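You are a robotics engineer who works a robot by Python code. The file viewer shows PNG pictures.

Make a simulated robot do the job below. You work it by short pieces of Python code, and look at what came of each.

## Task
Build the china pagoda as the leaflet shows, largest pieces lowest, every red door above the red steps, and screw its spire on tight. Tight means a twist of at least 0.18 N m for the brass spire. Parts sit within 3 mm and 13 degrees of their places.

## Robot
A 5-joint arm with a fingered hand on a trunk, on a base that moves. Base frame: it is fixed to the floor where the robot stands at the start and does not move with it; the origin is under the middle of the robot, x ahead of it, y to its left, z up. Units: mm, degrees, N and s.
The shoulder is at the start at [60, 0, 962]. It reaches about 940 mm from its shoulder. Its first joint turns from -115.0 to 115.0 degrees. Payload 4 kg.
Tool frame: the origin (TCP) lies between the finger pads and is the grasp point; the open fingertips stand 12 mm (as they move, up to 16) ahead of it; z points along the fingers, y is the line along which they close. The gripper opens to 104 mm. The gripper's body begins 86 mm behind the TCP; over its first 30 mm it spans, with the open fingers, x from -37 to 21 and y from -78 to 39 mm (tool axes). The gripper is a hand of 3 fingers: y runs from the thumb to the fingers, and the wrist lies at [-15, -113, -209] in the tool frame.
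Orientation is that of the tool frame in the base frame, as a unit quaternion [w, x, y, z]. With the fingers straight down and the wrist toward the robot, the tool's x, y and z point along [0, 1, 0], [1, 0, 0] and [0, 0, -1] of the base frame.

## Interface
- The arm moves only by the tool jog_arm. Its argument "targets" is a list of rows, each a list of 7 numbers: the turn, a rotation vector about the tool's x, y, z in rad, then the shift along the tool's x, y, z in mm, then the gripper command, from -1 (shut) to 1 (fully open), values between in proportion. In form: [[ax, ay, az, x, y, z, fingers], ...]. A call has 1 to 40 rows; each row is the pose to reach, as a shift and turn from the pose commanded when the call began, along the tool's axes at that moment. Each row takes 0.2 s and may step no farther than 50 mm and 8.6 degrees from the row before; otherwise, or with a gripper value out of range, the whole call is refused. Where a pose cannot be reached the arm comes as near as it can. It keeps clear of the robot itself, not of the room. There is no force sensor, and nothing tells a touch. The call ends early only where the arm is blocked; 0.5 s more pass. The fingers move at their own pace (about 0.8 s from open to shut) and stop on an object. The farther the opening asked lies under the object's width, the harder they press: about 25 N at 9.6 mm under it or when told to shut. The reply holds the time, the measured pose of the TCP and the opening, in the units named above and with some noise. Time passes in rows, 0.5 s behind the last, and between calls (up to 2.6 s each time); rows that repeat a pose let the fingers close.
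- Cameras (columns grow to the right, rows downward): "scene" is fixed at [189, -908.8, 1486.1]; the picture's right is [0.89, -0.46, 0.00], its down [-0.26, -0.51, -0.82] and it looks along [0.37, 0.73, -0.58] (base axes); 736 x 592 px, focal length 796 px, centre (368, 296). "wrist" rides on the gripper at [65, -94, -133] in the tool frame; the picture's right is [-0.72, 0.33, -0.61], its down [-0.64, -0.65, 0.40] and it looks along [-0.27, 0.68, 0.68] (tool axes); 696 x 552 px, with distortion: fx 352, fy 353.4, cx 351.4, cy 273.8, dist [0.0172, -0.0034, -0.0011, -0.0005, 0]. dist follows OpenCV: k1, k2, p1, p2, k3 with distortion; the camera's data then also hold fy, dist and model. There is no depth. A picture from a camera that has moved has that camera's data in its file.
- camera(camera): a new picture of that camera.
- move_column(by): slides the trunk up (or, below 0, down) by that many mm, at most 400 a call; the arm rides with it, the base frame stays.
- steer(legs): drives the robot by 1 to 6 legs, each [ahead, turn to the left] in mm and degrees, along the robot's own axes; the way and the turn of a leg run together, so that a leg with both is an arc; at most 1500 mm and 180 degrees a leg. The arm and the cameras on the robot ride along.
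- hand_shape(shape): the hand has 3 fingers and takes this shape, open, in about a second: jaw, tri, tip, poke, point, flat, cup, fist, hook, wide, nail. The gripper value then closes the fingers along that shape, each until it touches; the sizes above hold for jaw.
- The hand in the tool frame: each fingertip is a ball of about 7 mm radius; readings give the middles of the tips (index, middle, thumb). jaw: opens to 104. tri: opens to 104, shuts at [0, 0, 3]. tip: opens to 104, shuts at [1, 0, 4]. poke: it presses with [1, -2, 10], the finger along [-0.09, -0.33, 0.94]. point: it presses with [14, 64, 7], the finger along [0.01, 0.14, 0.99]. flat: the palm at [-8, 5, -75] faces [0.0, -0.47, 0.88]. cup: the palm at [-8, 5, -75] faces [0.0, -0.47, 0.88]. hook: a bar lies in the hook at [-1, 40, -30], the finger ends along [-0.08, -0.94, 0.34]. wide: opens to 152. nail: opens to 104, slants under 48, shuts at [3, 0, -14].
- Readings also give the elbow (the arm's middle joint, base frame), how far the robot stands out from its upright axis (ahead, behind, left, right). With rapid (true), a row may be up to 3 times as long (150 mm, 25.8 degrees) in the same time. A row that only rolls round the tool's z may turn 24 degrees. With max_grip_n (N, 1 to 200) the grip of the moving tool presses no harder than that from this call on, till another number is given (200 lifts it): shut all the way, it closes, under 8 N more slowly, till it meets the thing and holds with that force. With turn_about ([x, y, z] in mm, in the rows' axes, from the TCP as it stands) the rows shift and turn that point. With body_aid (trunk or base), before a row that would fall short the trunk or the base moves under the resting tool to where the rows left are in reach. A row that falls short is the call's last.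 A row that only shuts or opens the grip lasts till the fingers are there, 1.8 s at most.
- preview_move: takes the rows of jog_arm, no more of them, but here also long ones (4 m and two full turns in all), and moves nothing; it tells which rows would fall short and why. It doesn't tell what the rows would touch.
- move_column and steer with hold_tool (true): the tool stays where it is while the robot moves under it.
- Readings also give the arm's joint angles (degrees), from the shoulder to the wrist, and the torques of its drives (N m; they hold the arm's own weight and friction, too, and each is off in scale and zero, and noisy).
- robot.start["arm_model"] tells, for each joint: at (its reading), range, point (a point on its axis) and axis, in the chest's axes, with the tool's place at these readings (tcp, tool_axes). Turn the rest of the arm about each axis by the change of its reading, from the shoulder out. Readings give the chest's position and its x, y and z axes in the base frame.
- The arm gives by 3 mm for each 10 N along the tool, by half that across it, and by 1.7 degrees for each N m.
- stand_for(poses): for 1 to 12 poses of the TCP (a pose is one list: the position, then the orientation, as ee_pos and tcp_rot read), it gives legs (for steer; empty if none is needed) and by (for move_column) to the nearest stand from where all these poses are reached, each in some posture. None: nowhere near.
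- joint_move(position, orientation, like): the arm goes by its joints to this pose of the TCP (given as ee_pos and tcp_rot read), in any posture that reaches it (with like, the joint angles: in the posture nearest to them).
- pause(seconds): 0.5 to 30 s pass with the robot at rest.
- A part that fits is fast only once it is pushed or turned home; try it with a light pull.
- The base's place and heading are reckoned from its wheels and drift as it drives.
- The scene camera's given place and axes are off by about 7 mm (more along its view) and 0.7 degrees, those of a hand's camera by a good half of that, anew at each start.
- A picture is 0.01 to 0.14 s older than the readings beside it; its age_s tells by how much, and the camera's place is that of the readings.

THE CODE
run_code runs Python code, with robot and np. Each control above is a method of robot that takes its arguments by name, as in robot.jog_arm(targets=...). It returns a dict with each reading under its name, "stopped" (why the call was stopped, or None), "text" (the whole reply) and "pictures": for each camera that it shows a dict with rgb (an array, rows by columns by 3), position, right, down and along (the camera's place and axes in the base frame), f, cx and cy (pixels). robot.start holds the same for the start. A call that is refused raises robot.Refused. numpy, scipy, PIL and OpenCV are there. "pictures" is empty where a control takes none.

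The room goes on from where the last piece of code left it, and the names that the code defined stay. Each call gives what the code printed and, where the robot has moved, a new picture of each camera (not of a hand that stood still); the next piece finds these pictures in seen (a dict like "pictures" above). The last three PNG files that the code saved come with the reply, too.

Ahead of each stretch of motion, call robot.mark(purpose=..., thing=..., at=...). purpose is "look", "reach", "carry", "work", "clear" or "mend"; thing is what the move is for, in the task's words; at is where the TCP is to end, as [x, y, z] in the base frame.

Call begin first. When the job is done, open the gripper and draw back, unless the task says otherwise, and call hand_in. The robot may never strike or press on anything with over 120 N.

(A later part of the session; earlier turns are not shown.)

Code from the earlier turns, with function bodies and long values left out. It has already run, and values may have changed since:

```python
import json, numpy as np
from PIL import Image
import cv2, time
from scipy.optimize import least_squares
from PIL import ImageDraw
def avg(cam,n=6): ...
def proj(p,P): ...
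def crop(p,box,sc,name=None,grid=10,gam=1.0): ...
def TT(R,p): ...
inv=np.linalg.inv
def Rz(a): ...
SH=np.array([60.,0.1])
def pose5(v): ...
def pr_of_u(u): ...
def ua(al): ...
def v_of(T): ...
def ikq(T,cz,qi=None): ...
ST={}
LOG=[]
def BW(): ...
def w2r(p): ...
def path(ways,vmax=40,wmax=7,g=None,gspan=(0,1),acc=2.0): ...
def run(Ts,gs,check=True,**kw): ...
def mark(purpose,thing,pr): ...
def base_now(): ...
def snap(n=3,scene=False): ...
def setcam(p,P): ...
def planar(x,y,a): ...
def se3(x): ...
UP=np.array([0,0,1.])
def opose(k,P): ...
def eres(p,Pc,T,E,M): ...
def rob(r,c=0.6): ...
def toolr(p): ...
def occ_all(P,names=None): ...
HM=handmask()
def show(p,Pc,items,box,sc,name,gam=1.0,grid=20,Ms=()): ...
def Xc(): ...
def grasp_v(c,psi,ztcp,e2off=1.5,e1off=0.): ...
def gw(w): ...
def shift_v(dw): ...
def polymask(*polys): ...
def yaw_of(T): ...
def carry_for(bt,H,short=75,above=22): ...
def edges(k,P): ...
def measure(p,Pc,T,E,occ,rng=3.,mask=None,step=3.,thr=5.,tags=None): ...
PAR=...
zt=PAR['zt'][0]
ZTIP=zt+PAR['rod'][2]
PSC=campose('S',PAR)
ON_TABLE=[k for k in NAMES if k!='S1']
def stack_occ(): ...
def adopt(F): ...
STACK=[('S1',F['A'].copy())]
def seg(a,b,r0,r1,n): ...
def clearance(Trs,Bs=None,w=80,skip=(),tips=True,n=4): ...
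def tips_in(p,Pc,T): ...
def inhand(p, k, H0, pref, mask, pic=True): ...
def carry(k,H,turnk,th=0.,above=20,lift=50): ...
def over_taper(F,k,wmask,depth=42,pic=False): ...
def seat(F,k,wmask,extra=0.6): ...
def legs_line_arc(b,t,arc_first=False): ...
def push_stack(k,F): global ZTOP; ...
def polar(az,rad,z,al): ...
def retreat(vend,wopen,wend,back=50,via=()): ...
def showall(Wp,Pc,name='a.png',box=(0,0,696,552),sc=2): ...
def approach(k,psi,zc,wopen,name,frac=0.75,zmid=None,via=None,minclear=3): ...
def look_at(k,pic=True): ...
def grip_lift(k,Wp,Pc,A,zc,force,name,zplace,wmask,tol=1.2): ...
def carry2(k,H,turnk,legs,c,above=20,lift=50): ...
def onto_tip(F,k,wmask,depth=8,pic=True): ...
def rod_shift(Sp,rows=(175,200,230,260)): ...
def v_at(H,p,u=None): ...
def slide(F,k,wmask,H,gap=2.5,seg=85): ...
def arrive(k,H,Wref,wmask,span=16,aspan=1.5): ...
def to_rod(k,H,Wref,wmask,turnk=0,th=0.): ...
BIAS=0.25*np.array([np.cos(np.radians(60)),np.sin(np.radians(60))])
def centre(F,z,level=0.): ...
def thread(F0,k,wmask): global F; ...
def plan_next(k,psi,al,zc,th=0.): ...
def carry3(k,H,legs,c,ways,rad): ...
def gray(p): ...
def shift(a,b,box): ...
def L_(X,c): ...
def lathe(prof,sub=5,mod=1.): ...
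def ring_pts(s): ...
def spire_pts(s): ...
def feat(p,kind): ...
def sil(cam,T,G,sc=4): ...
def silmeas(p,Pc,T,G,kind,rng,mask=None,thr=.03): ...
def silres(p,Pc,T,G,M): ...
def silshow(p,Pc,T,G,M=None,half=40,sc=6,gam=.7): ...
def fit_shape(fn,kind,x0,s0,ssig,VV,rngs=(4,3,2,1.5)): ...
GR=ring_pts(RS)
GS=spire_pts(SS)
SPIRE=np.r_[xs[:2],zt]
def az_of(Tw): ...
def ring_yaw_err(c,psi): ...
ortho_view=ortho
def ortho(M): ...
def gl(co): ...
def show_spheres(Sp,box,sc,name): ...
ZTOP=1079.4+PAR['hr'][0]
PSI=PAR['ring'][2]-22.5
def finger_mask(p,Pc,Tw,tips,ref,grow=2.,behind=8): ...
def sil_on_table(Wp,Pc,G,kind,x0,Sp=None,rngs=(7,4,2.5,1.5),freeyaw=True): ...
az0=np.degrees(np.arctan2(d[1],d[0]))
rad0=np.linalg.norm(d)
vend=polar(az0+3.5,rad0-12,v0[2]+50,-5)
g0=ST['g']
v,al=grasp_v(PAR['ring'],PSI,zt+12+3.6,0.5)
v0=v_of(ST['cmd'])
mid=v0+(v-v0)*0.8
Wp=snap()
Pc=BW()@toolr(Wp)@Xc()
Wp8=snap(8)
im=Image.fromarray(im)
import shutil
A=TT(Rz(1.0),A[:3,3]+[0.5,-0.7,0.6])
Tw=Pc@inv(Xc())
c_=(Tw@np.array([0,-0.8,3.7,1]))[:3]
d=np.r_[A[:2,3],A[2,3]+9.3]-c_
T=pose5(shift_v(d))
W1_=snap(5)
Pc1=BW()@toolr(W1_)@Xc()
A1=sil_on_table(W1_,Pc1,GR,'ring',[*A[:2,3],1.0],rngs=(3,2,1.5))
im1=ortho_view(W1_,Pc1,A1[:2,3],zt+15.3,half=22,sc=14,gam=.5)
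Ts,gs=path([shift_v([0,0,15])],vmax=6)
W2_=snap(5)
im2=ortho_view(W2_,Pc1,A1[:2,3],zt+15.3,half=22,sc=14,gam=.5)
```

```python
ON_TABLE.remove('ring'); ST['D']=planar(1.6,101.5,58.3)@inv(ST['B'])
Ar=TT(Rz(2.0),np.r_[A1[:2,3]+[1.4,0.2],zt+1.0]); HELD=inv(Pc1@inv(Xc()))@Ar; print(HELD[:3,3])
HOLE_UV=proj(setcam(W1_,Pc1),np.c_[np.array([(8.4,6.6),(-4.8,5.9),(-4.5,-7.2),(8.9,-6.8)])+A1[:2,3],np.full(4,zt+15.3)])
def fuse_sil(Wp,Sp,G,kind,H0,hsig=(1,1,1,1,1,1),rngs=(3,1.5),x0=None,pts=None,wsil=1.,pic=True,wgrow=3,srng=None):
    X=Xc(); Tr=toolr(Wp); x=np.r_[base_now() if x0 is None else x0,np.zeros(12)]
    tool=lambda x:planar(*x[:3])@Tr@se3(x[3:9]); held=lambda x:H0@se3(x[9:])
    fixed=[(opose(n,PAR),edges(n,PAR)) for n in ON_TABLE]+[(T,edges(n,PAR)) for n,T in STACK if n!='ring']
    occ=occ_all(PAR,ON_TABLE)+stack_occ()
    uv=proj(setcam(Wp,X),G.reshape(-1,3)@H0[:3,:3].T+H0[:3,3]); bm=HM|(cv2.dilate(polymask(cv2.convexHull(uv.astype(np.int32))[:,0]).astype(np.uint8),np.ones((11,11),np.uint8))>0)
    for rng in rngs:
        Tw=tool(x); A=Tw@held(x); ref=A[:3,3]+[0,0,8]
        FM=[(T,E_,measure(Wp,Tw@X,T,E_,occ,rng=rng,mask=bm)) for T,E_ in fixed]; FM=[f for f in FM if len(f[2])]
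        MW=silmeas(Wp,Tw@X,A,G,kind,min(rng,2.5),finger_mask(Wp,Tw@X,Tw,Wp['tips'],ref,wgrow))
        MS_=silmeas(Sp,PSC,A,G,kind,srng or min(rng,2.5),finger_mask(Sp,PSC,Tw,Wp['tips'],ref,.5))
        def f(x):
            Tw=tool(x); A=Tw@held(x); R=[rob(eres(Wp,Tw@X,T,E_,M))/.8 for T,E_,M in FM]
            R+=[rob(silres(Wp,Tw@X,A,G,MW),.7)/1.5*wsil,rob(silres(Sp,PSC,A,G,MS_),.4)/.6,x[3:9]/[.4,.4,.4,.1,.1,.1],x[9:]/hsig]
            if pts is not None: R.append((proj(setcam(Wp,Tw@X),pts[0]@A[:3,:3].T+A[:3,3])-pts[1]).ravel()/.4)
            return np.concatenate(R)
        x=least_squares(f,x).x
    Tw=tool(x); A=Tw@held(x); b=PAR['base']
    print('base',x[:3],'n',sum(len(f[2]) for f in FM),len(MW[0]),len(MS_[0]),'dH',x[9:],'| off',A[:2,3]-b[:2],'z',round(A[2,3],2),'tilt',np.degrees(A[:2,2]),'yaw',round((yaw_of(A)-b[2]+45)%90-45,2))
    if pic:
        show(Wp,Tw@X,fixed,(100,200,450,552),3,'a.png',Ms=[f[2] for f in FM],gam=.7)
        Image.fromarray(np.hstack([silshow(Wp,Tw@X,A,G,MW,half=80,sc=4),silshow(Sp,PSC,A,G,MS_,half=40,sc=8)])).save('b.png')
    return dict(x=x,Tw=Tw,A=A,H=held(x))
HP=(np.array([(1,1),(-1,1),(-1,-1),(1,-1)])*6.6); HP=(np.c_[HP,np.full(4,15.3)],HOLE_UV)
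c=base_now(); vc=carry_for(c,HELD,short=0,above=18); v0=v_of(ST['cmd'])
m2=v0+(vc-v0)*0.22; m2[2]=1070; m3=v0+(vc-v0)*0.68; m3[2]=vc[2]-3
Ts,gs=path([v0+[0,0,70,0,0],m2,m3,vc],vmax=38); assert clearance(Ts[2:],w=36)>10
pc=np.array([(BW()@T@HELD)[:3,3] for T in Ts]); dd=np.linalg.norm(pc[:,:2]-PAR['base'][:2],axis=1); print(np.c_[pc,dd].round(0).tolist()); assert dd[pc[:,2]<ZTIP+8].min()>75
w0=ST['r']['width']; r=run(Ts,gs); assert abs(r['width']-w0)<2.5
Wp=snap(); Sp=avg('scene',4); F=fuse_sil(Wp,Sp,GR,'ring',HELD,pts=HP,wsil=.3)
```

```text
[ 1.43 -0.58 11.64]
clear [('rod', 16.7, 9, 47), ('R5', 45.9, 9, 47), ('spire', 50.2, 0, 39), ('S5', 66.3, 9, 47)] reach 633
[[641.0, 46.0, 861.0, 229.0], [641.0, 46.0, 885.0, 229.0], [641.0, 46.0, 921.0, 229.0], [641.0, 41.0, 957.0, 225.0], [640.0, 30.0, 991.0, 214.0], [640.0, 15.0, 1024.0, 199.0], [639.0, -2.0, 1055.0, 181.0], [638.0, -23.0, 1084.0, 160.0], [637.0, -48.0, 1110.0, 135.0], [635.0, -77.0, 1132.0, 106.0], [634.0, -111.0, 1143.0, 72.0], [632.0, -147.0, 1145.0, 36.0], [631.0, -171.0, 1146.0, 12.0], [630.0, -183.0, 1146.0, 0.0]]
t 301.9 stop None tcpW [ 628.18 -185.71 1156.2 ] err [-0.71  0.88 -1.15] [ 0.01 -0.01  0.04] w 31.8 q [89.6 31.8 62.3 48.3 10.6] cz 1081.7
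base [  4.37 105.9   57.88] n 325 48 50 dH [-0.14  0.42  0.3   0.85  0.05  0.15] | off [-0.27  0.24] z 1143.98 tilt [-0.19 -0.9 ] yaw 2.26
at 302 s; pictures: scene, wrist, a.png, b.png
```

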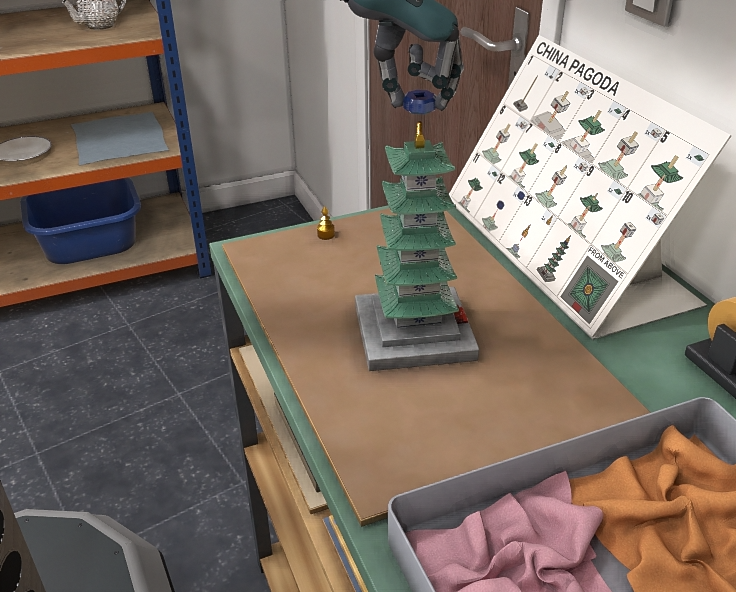

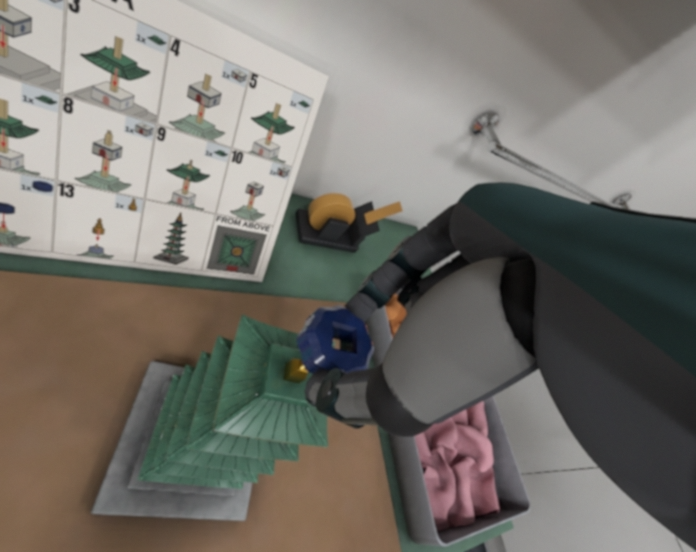

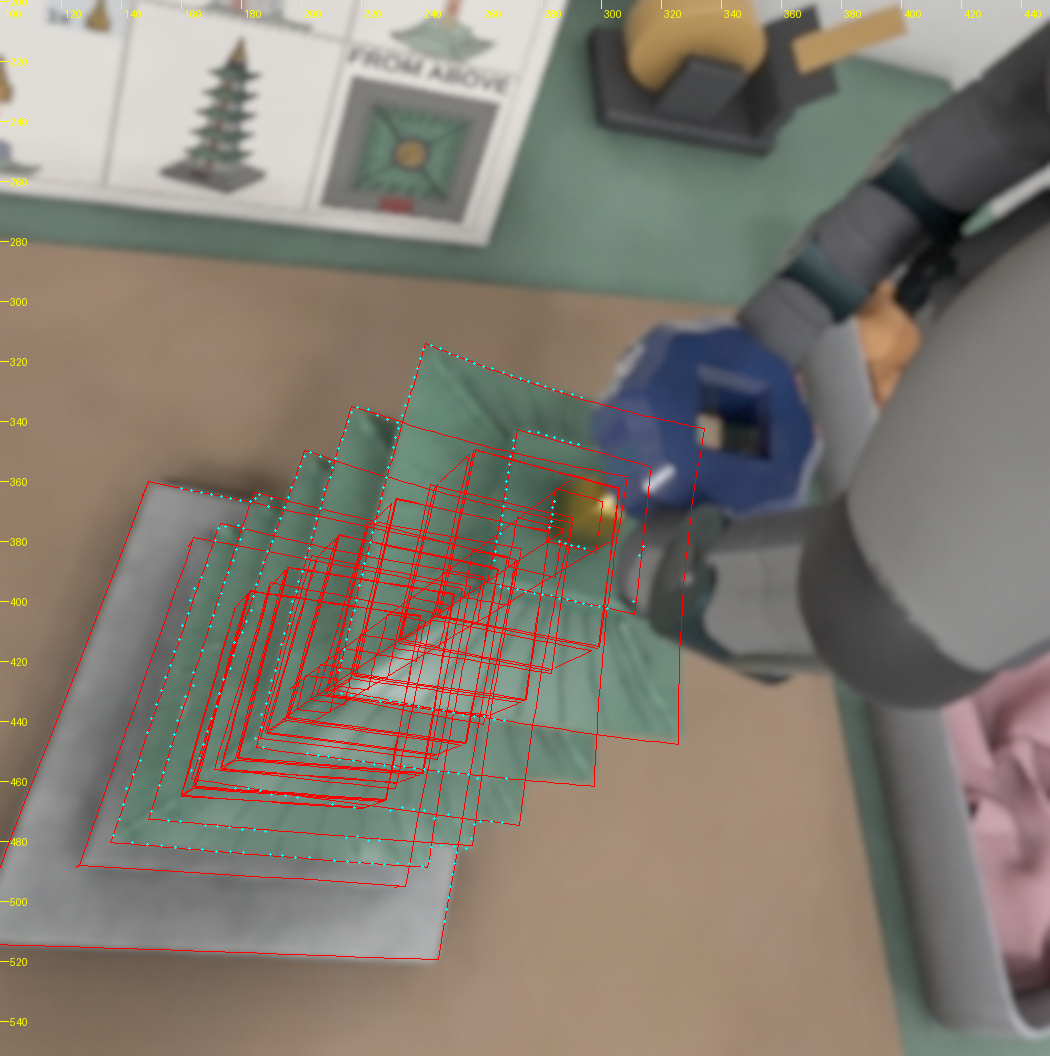

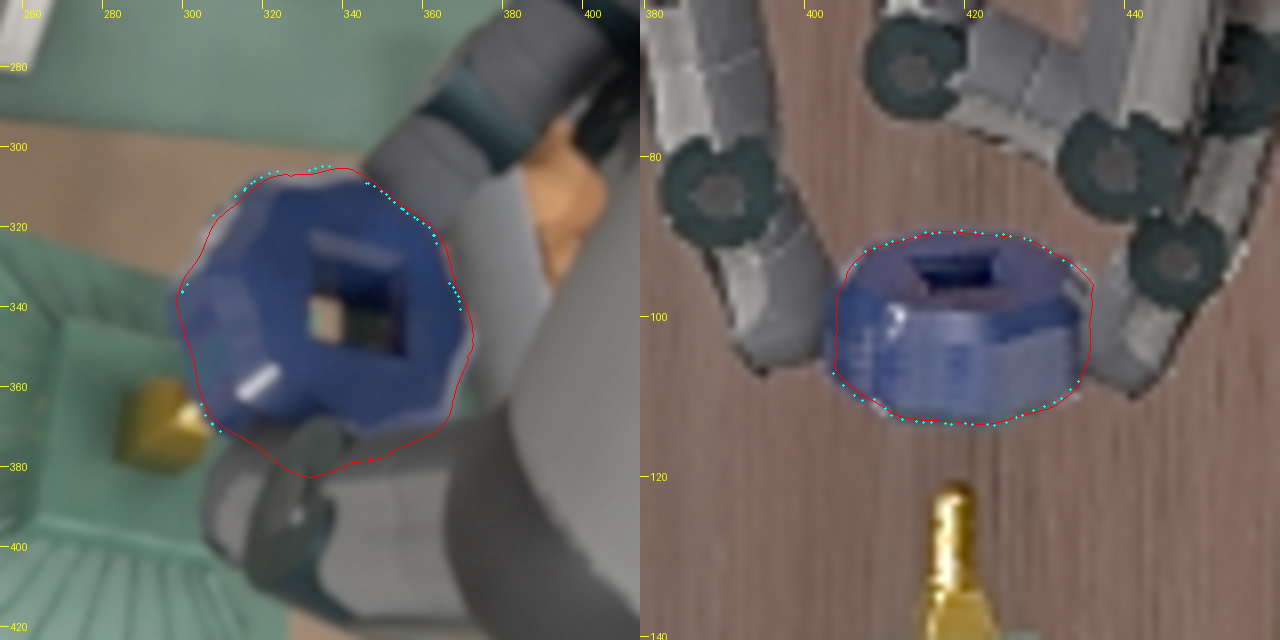

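```python
adopt(F)
def lean_move(F,dw,dal):
    H=F['H']; C=ST['cmd']; p=(C@H)[:3,3]+BW()[:3,:3].T@np.array(dw,float); u=C[:3,:3].T@UP; a=np.radians(dal)
    u=np.array([u[0]*np.cos(a)-u[2]*np.sin(a),u[1],u[0]*np.sin(a)+u[2]*np.cos(a)]); v=np.r_[p,pr_of_u(u)]
    for i in range(6): v[:3]+=p-(pose5(v)@H)[:3,3]
    return v
dxy=PAR['base'][:2]+BIAS+[.3,0]-F['A'][:2,3]
v1=lean_move(F,[*dxy,ZTIP+6-F['A'][2,3]],0.7); v2=lean_move(F,[*dxy,1113.5-F['A'][2,3]],0.7)
print(yaw_of(BW()@pose5(v2)@F['H'])-yaw_of(BW()@ST['cmd']@F['H']))
Ts,gs=path([v1],vmax=8); Ts+=[pose5(v1+(v2-v1)*f) for f in(.25,.5,.8,1)]; gs+=[-1]*4; t0=ST['r']['joint torques']; r=run(Ts,gs); print(t0,r['joint torques'])
Wp=snap(); Sp=avg('scene',4); F=fuse_sil(Wp,Sp,GR,'ring',F['H'],pts=HP,wsil=.3)
```

```text
-0.9346324071522005
t 303.6 stop None tcpW [ 629.56 -187.02 1126.9 ] err [-1.23 -0.13  0.07] [-0.19 -0.2  -0.03] w 31.7 q [89.7 31.9 67.  43.4 11.6] cz 1081.7
[0.64, -19.06, 1.44, -8.46, -0.17, -0.55, 0.02] [-0.08, -18.95, 1.29, -8.19, -0.15, -0.7, 0.08]
base [  3.37 104.22  58.  ] n 303 44 50 dH [ 0.1  -0.07 -0.41  0.67  0.36  0.06] | off [ 0.26 -0.98] z 1115.2 tilt [-0.57 -2.01] yaw 1.51
at 304 s; pictures: scene, wrist, a.png, b.png
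```

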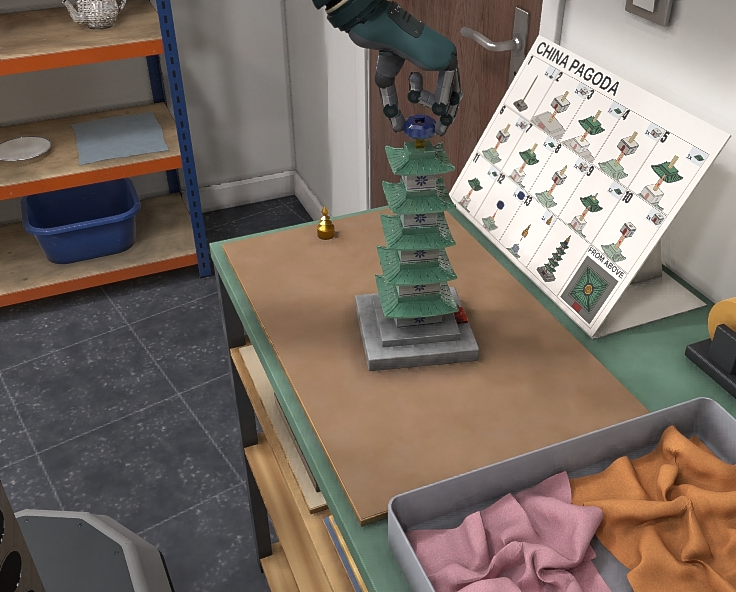

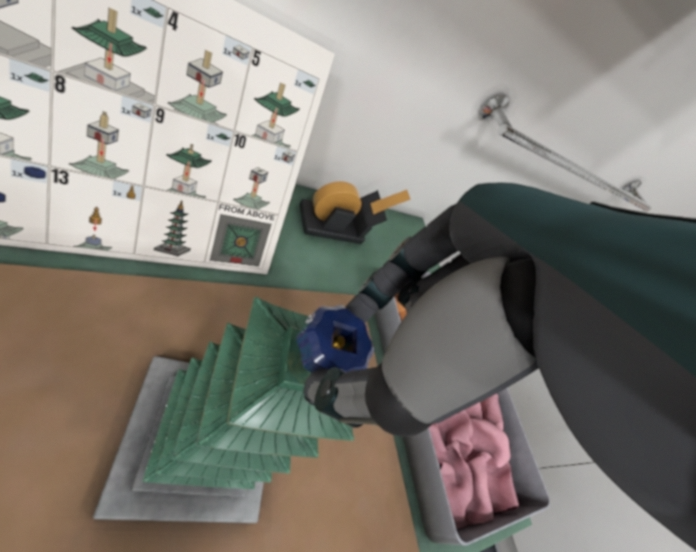

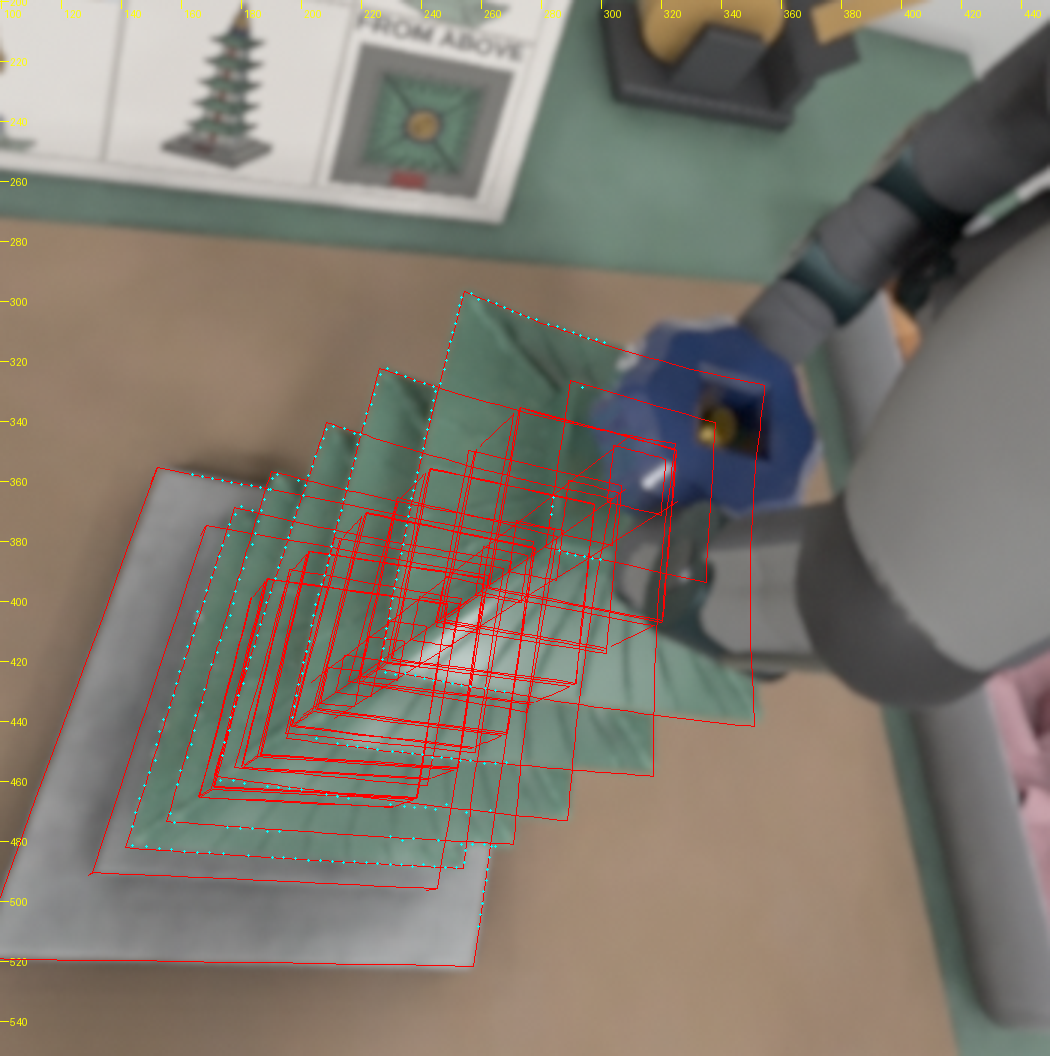

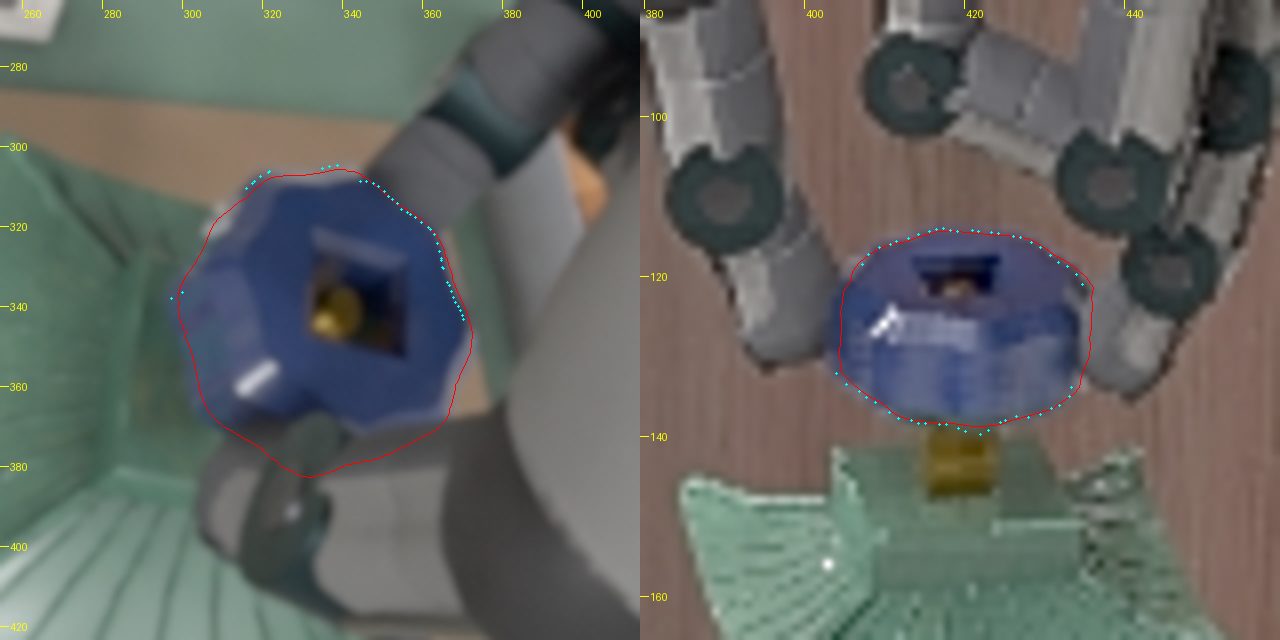

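```python
adopt(F); v1=lean_move(F,[0.1,1.0,-3],0); v2=lean_move(F,[0.1,1.0,ZTOP+0.6-F['A'][2,3]],0)
Ts=[pose5(v1+(v2-v1)*f) for f in (0,.25,.5,.72,.9,1)]; t0=ST['r']['joint torques']; r=run(Ts,[-1]*len(Ts)); print(t0,r['joint torques'])
Wp=snap(); Sp=avg('scene',4); F=fuse_sil(Wp,Sp,GR,'ring',F['H'],pts=HP,wsil=.3)
```

```text
t 305.1 stop None tcpW [ 628.57 -185.53 1112.4 ] err [-0.88  1.12  1.7 ] [-0.08 -0.14 -0.11] w 31.4 q [89.7 31.8 69.6 40.8 11.6] cz 1081.8
[-0.08, -18.95, 1.29, -8.19, -0.15, -0.7, 0.08] [-0.05, -18.38, 1.3, -7.74, -0.12, -0.42, -0.01]
base [  3.61 105.06  57.92] n 305 50 46 dH [-0.09 -0.06 -0.03 -0.13  0.49 -0.11] | off [-0.42  0.09] z 1099.61 tilt [-0.12 -2.09] yaw 1.46
at 305 s; pictures: scene, wrist, a.png, b.png
```

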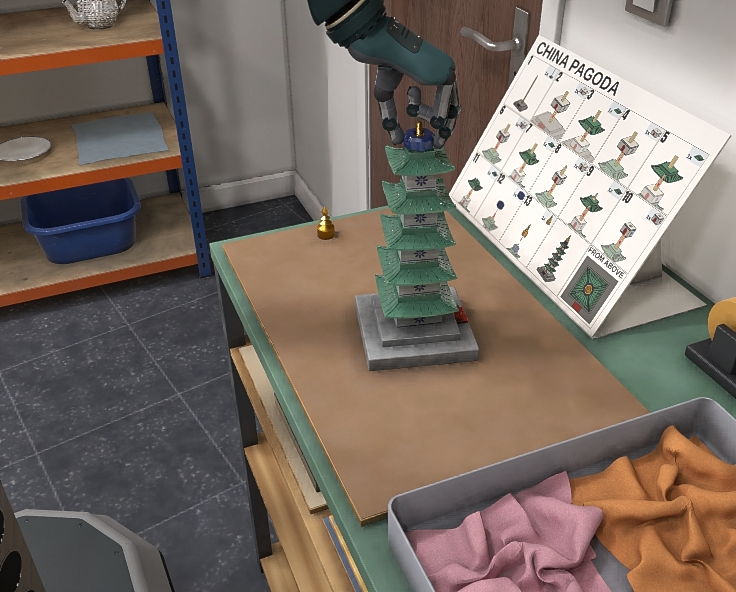

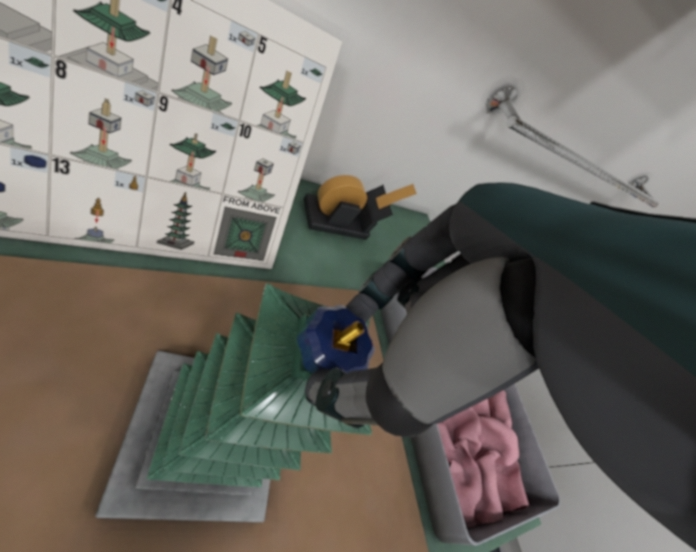

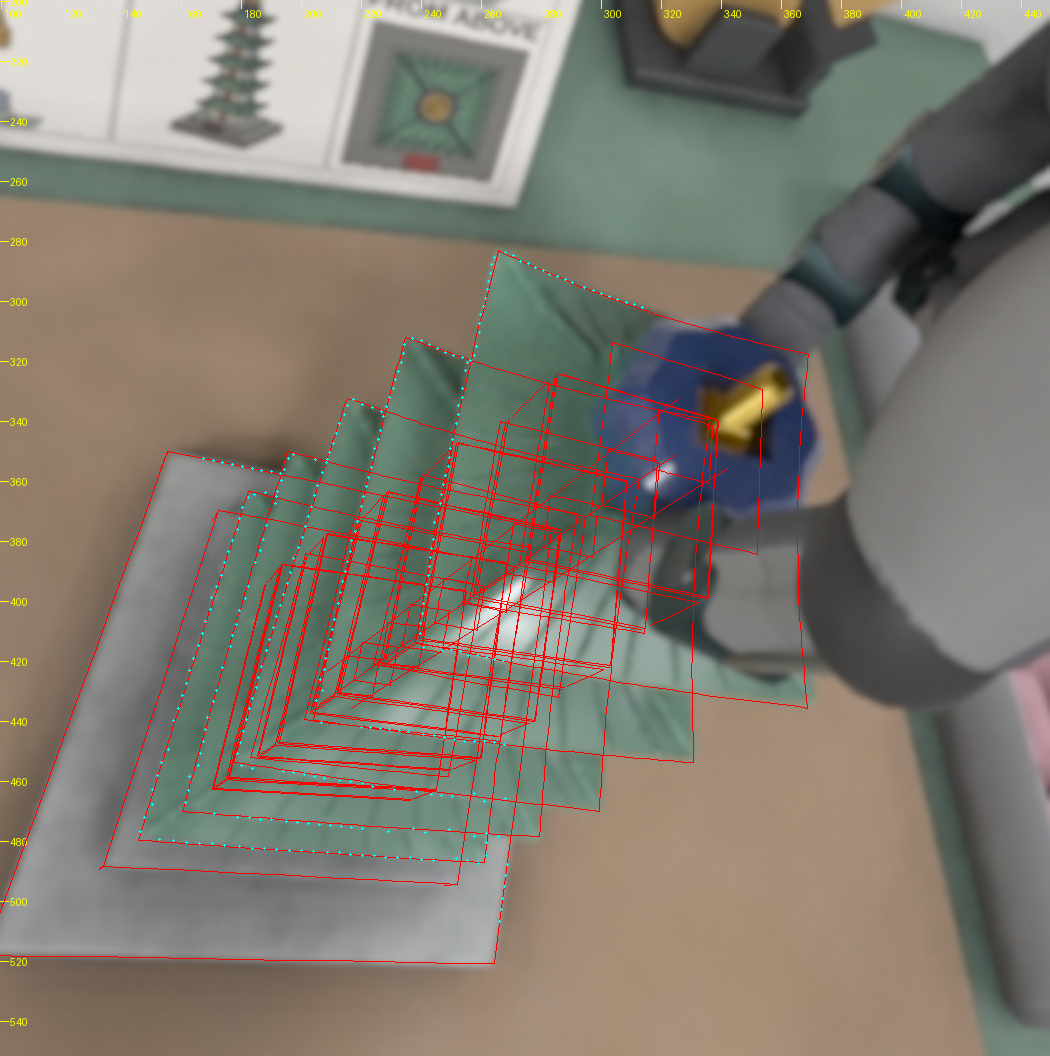

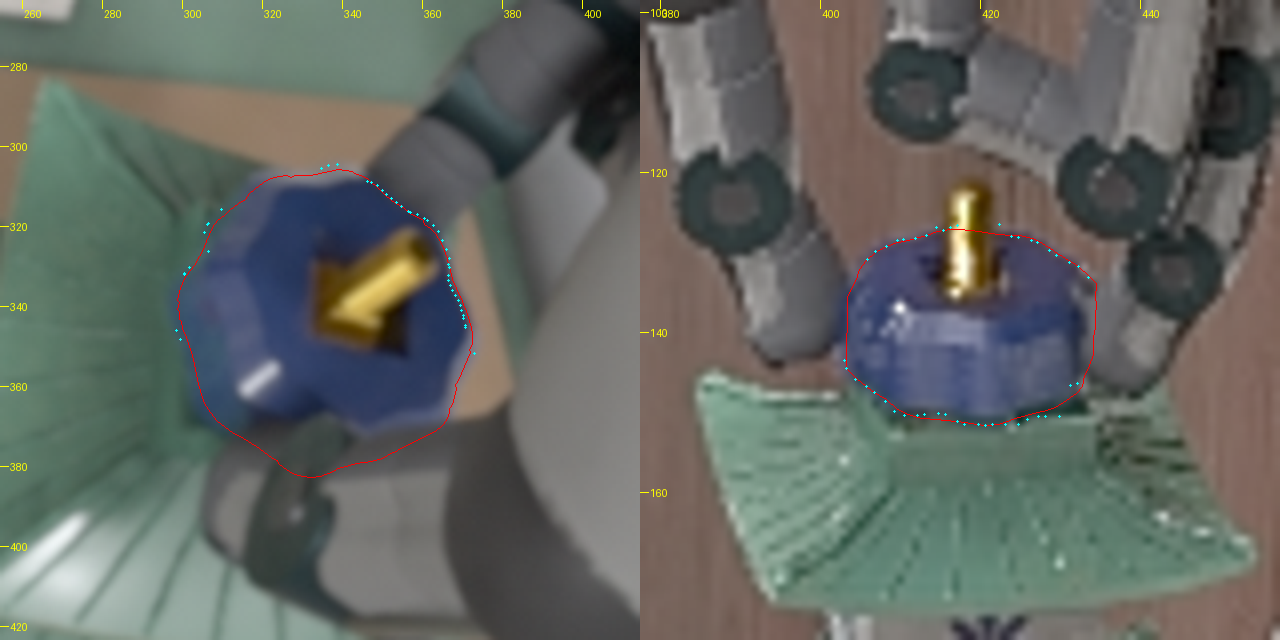

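```python
STACK.append(('ring',TT(Rz(PAR['base'][2]+1),[*PAR['base'][:2],1099.2]))); ZTOP=1099.2+15.3; adopt(F)
PIN=np.array([0.2,-0.8,3.7])
def v_pin(pw,al):
    p=w2r(pw); v=np.r_[p,pr_of_u(ua(al))]
    for i in range(6): v[:3]+=p-(pose5(v)@np.r_[PIN,1])[:3]
    return v
def psi_of(T): y=(BW()@T)[:3,1]; return np.degrees(np.arctan2(y[1],y[0]))
for al in (-60,-50,-30,0,30,50,60,70):
    v=v_pin([*PAR['base'][:2],1145],al); T=pose5(v); print(al,'psi',round(psi_of(T),1),ikq(T,ST['cz'])[0].round(0),end=' '); clearance([T],w=30,skip=('spire',),n=3)
SPIRE[:2]=[634.3,98.5]
for al in (-50,-55):
    v=v_pin([*SPIRE[:2],zt+21.5],al); print(al,v,ikq(pose5(v),ST['cz'])[0]); clearance([pose5(v+[0,0,dz,0,0]) for dz in (0,20,50)],w=38,skip=('spire',),n=3)
v0=v_of(ST['cmd']); d=v0[:2]-SH; az0=np.degrees(np.arctan2(d[1],d[0])); rad0=np.linalg.norm(d); print(az0,rad0)
```

```text
-60 psi 21.9 [ 85.  19.  98.  -3. -71.] clear [('rod', 11.3, 0, 43), ('ring', 18.7, 0, 43), ('R5', 34.4, 0, 43)] reach 511
-50 psi 18.1 [ 85.  20.  91.  10. -63.] clear [('rod', 11.6, 0, 43), ('ring', 19.3, 0, 43), ('R5', 34.9, 0, 43)] reach 539
-30 psi 5.2 [ 86.  26.  75.  33. -44.] clear [('rod', 12.8, 0, 43), ('ring', 21.0, 0, 43), ('R5', 36.5, 0, 43)] reach 597
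0 psi -31.0 [89. 33. 61. 49. -0.] clear [('rod', 14.1, 0, 39), ('ring', 24.1, 0, 47), ('R5', 39.5, 0, 47)] reach 635
30 psi -66.4 [91. 24. 81. 29. 44.] clear [('rod', 12.7, 0, 39), ('ring', 19.7, 0, 47), ('R5', 34.4, 0, 47)] reach 576
50 psi -78.6 [91. 19. 97.  5. 63.] clear [('rod', 11.8, 0, 47), ('ring', 17.0, 0, 47), ('R5', 31.6, 0, 47)] reach 517
60 psi -82.1 [ 91.  18. 103.  -8.  71.] clear [('rod', 11.1, 0, 47), ('ring', 15.8, 0, 47), ('R5', 30.5, 0, 47)] reach 490
70 psi -84.3 [ 91.  20. 108. -22.  78.] clear [('rod', 10.4, 0, 47), ('ring', 14.9, 0, 47), ('R5', 29.6, 0, 47)] reach 469
-50 [ 330.85 -535.51  856.72   30.89  -63.21] [ 60.83  39.93 118.28 -37.31 -63.21]
clear [('table', 9.9, 0, 43), ('base', 169.8, 0, 39), ('R1', 198.6, 2, 39)] reach 420
-55 [ 330.81 -535.25  856.47   27.26  -67.15] [ 60.63  41.33 119.69 -43.75 -67.15]
clear [('table', 9.6, 0, 43), ('base', 169.2, 0, 39), ('R1', 198.0, 2, 39)] reach 413
-87.78282019676475 685.4633568497395
at 305 s; pictures: none, as the robot has not moved
```

```python
vend=polar(az0+3.5,rad0-12,v0[2]+45,0)
g0=ST['g']; ST['g']=gw(44); Ts,gs=path([v0+[0,0,24,0,0],vend],vmax=30,g=gw(42)); ST['g']=g0; Ts=[ST['cmd']]+Ts; gs=[gw(44)]+gs
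clearance(Ts,w=44,skip=('ring',))
mark('clear','blue ring',vend[:3]); r=run(Ts,gs)
v=v_pin([*SPIRE[:2],zt+24],-50); v0=v_of(ST['cmd']); mid=v0+(v-v0)*0.75; mid[2]=zt+170
Ts,gs=path([mid,v+[0,0,55,0,0],v+[0,0,10,0,0]],vmax=36,g=gw(36),gspan=(0,.5)); Ts+=[pose5(v+[0,0,3,0,0]),pose5(v)]; gs+=[gs[-1]]*2
assert clearance(Ts[:-3],w=40,skip=('spire',))>10
mark('reach','brass spire',v[:3]); r=run(Ts,gs)
Wp=snap(5); Pc=BW()@toolr(Wp)@Xc(); Sp=avg('scene',5)
A=sil_on_table(Wp,Pc,GS,'spire',[*SPIRE[:2],0],freeyaw=False); print(tips_in(Wp,Pc,A))
crop(Sp,(370,105,470,205),9,gam=.7).save('b.png')
```

```text
clear [('R5', 6.3, 0, 47), ('rod', 13.5, 0, 39), ('S5', 21.7, 0, 47), ('R4', 47.1, 0, 47)] reach 628
t 307.6 stop None tcpW [ 639.28 -143.83 1155.7 ] err [-0.28 -0.51 -0.  ] [-0.25 -0.03  0.07] w 42.3 q [85.6 30.4 64.3 48.2  0. ] cz 1081.7
clear [('rod', 28.4, 0, 47), ('ring', 32.5, 0, 47), ('table', 34.2, 14, 43), ('R5', 46.2, 0, 47)] reach 621
t 311.6 stop None tcpW [631.85 100.95 860.1 ] err [-0.84  0.68  0.88] [0.09 0.11 0.05] w 35.9 q [ 60.7  39.6 118.4 -37.2 -63. ] cz 1081.7
spire [634.58  97.19  -0.     0.48] n 146 med 0.24
[[ 17.82  18.25  22.53]
 [-27.31  24.5   62.62]
 [-20.64 -15.13  23.31]]
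at 312 s; pictures: scene, wrist, a.png, b.png
```

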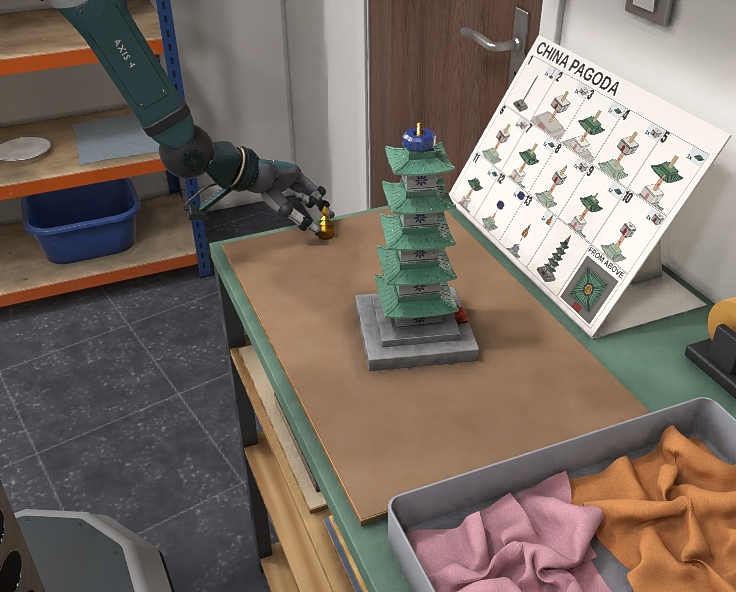

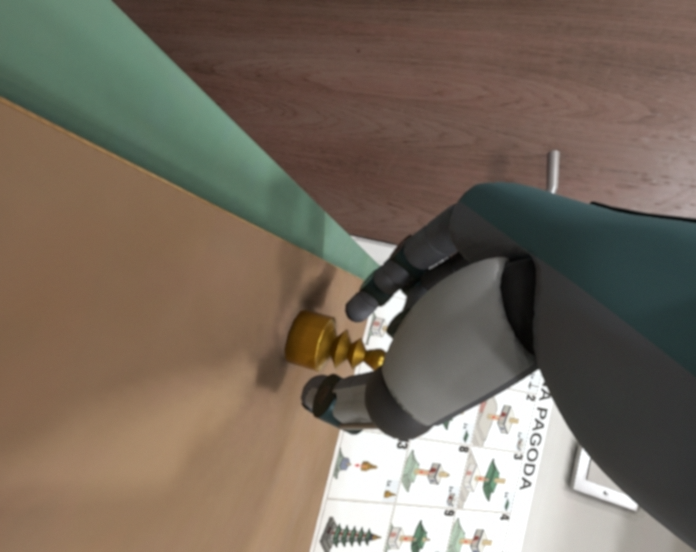

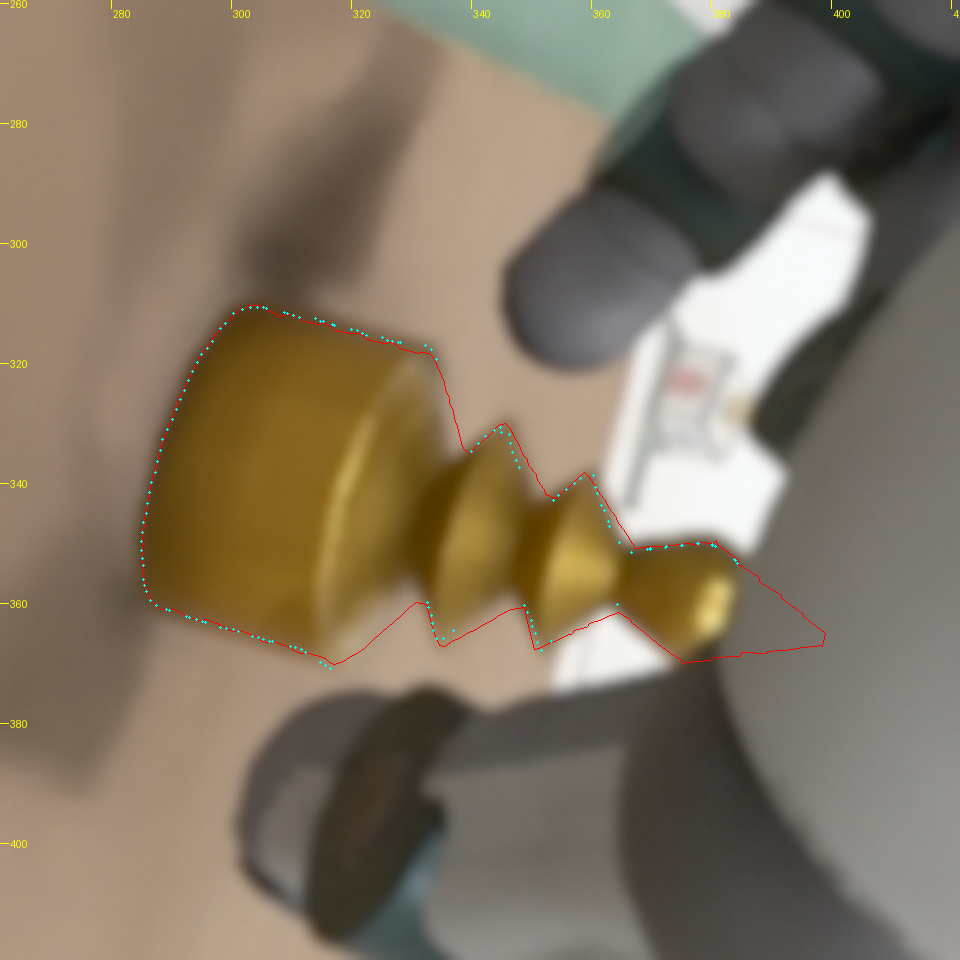

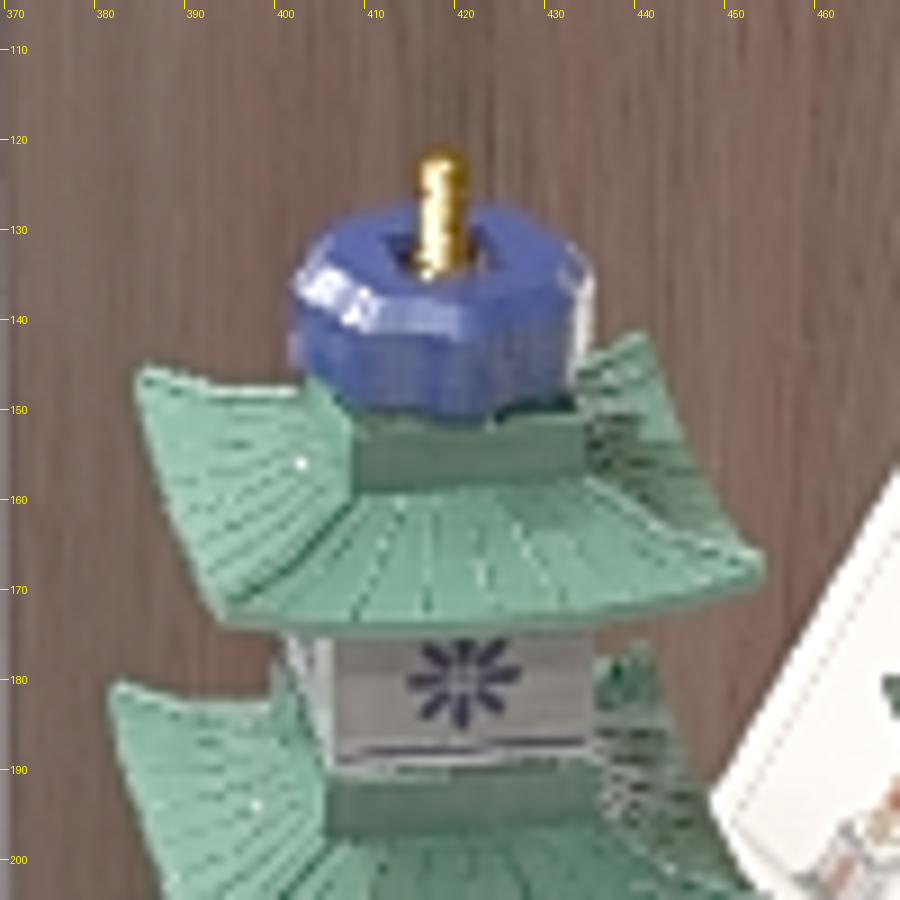

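```python
SREF=avg('scene',10); cam=setcam(SREF,PSC); Tw=Pc@inv(Xc()); box=(290,180,350,250); sc=14
im=crop(SREF,box,sc,gam=.6,grid=10); d=ImageDraw.Draw(im)
for p_ in Wp['tips']:
    u=(proj(cam,(Tw@np.r_[p_,1])[None,:3])[0]-box[:2]+.5)*sc; R_=7*796/((Tw[:3,3]-PSC[:3,3])@PSC[:3,2])*sc; d.ellipse([u[0]-R_,u[1]-R_,u[0]+R_,u[1]+R_],outline=(255,255,0))
u=sil(cam,A,GS)[2]; d.line([tuple(a) for a in (np.r_[u,u[:1]]-box[:2]+.5)*sc],fill=(255,0,0))
im.save('a.png')
cam=setcam(Wp,Pc); box=(270,270,420,440); sc=5; im=crop(Wp,box,sc,gam=.7); d=ImageDraw.Draw(im)
for p_ in Wp['tips'][[0,2]]:
    X_=(Tw@np.r_[p_,1])[:3]; u=(proj(cam,X_[None])[0]-box[:2]+.5)*sc; R_=7*352/((X_-Pc[:3,3])@Pc[:3,2])*sc; d.ellipse([u[0]-R_,u[1]-R_,u[0]+R_,u[1]+R_],outline=(255,255,0))
im.save('b.png'); print(Wp['tips'])
TP=np.array([[l['width'],*l['fingertips'][0],*l['fingertips'][2]] for l in LOG if l.get('shape')=='tip' and 'width' in l]); TP=TP[TP[:,0]<48]
print([np.polyfit(TP[:,0]-25,TP[:,j],1).round(2).tolist() for j in range(1,7)],len(TP))
```

```text
[[  0.1  24.6   4.6]
 [ -7.9  -4.4 -48.1]
 [  0.4 -26.3   3. ]]
[[-0.0, 0.12], [0.48, 19.43], [-0.01, 4.2], [-0.01, 0.31], [-0.53, -21.3], [-0.01, 3.15]] 97
at 312 s; pictures: a.png, b.png
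```

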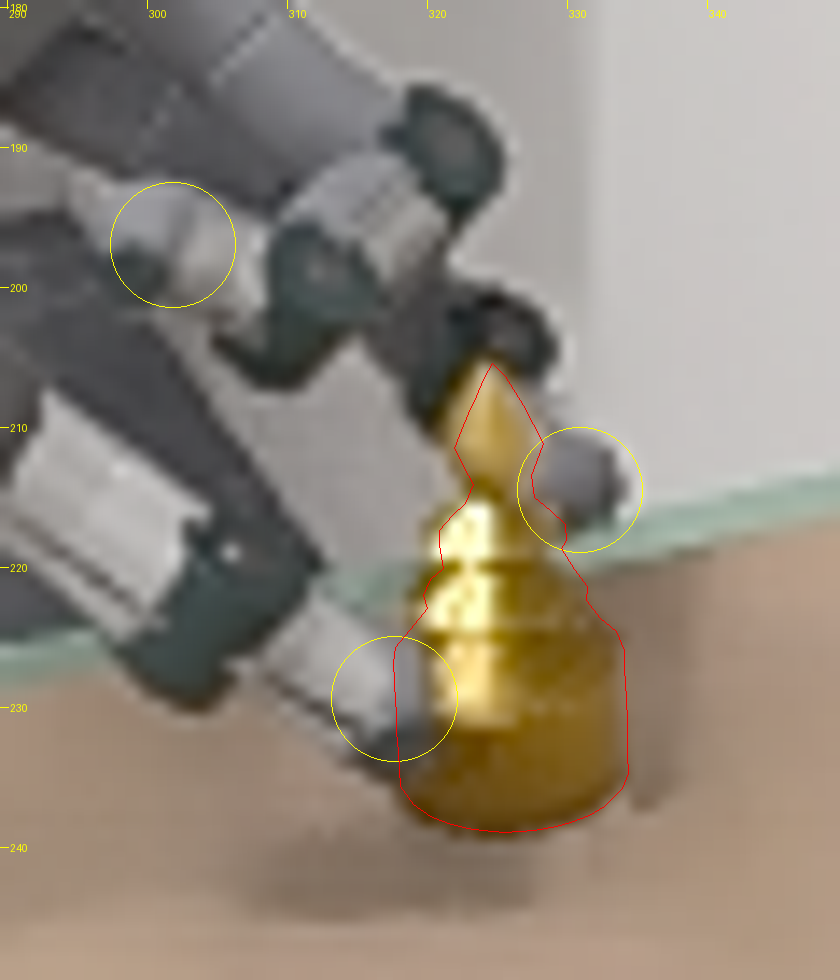

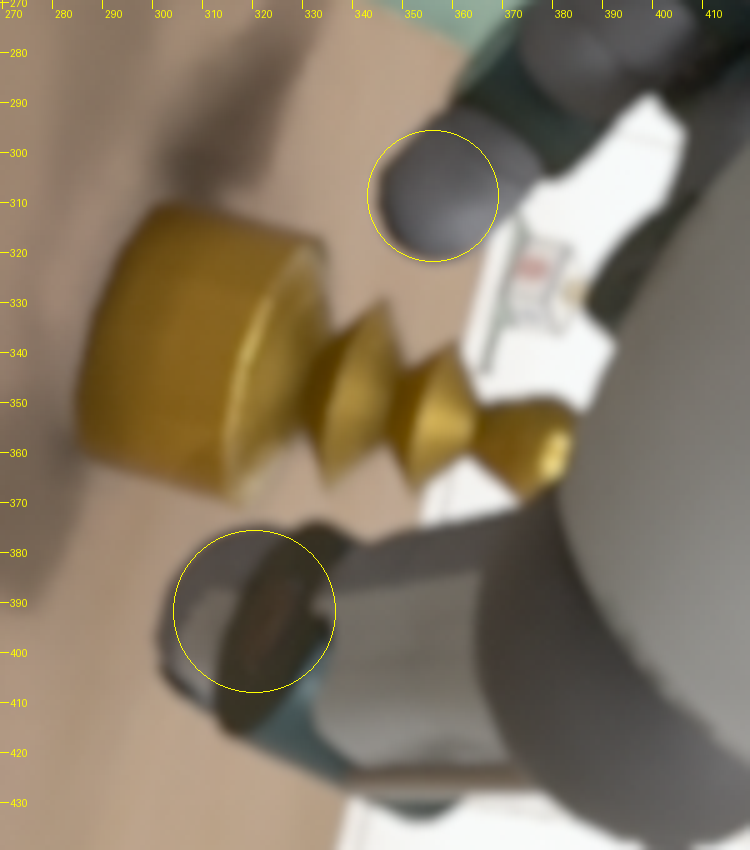

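```python
for l in LOG[-42:]:
    if 'width' in l: print(l['t'],l['width'],l['fingertips'][1],end=' | ')
```

```text
225.1 33.0 [-9.3, -2.7, -58.1] | 228.0 47.2 [-8.8, -3.7, -46.7] | 230.6 47.2 [-8.8, -3.7, -46.7] | 232.9 29.6 [-8.1, -4.2, -56.0] | 234.4 30.3 [-7.6, -1.9, -59.3] | 237.6 29.4 [-7.6, -1.9, -59.3] | 239.0 29.4 [-7.6, -1.9, -59.3] | 240.8 29.2 [-7.6, -1.9, -59.3] | 242.8 29.2 [-7.6, -1.9, -59.3] | 244.0 33.1 [-8.1, -2.5, -57.7] | 244.7 32.0 [-8.1, -2.5, -57.7] | 247.2 45.4 [-7.7, -4.0, -47.3] | 250.2 45.4 [-7.7, -4.0, -47.3] | 252.5 27.4 [-8.3, -3.4, -56.3] | 254.0 27.4 [-8.2, -1.0, -59.2] | 256.8 27.3 [-8.2, -1.0, -59.2] | 258.7 27.0 [-8.2, -1.0, -59.2] | 260.4 27.0 [-8.2, -1.0, -59.2] | 262.3 26.6 [-8.2, -1.0, -59.2] | 263.5 26.5 [-8.2, -1.0, -59.2] | 264.5 26.5 [-8.2, -1.0, -59.2] | 265.9 43.9 [-9.6, -4.9, -48.4] | 267.9 43.9 [-8.9, -4.6, -47.5] | 271.9 43.9 [-8.9, -4.6, -47.5] | 275.3 39.8 [-8.9, -4.6, -47.5] | 276.8 39.8 [-8.9, -4.6, -47.5] | 278.9 24.0 [-8.9, -2.4, -53.2] | 280.2 24.0 [-9.3, -2.9, -58.3] | 282.8 24.0 [-9.3, -2.9, -58.3] | 284.5 24.0 [-9.3, -2.9, -58.3] | 287.0 24.0 [-9.1, -1.5, -59.1] | 289.0 24.3 [-9.1, -1.5, -59.1] | 289.4 24.5 [-9.1, -1.5, -59.1] | 291.9 44.9 [-9.5, -4.6, -47.4] | 295.1 45.2 [-9.5, -4.6, -47.4] | 297.4 31.9 [-9.3, -4.5, -54.8] | 298.6 31.9 [-8.7, -4.1, -57.8] | 301.9 31.8 [-8.7, -4.1, -57.8] | 303.6 31.7 [-8.7, -4.1, -57.8] | 305.1 31.4 [-8.7, -4.1, -57.8] | 307.6 42.3 [-9.0, -4.5, -47.4] | 311.6 35.9 [-7.9, -4.4, -48.1] |
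at 312 s; pictures: none, as the robot has not moved
```

```python
e1=(Tw[:3,1]*[1,1,0]); e1/=np.linalg.norm(e1); e2=np.cross(UP,e1)
d=-2.6*e2+0.1*e1+[0,0,-1.5]; T=pose5(shift_v(d)); r=run([T]*5,[ST['g']]*2+[-1]*3,max_grip_n=8); print(r['fingertips'])
W1_=snap(5); Pc1=BW()@toolr(W1_)@Xc()
def sil_free(Wp,Pc,G,kind,A0,sig=(2,2,1,4,4,.01),rngs=(4,2.5,1.5),name='a.png'):
    x=np.zeros(6); Tf=lambda x:A0@se3(x); mk=finger_mask(Wp,Pc,Pc@inv(Xc()),Wp['tips'],A0[:3,3]+[0,0,20],2,0)|HM*0>0
    for rng in rngs:
        M=silmeas(Wp,Pc,Tf(x),G,kind,rng,mk)
        x=least_squares(lambda x:np.r_[rob(silres(Wp,Pc,Tf(x),G,M),max(.6,rng/4))/.8,x/sig],x).x
    print(kind,x,'n',len(M[0]),'med',np.median(np.abs(silres(Wp,Pc,Tf(x),G,M))).round(2))
    if name: Image.fromarray(silshow(Wp,Pc,Tf(x),G,M,half=80,sc=6)).save(name)
    return Tf(x)
A1=sil_free(W1_,Pc1,GS,'spire',A); print(tips_in(W1_,Pc1,A1)[[0,2]])
Sp=avg('scene',5); crop(Sp,(290,180,350,250),14,gam=.6,grid=10).save('b.png')
```

```text
t 313.8 stop None tcpW [635.04  99.31 856.8 ] err [ 0.06 -0.24 -0.92] [-0.11  0.03  0.13] w 15.8 q [ 60.9  40.1 117.8 -37.  -63.1] cz 1081.7
[[1.4, 13.3, 3.6], [-7.6, -3.7, -52.5], [0.1, -16.8, 3.4]]
spire [-1.02  0.05  0.24  1.14 -0.01  0.  ] n 107 med 0.19
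[[ 12.65  10.14  20.23]
 [ -9.13 -10.62  21.7 ]]
at 314 s; pictures: scene, wrist, a.png, b.png
```

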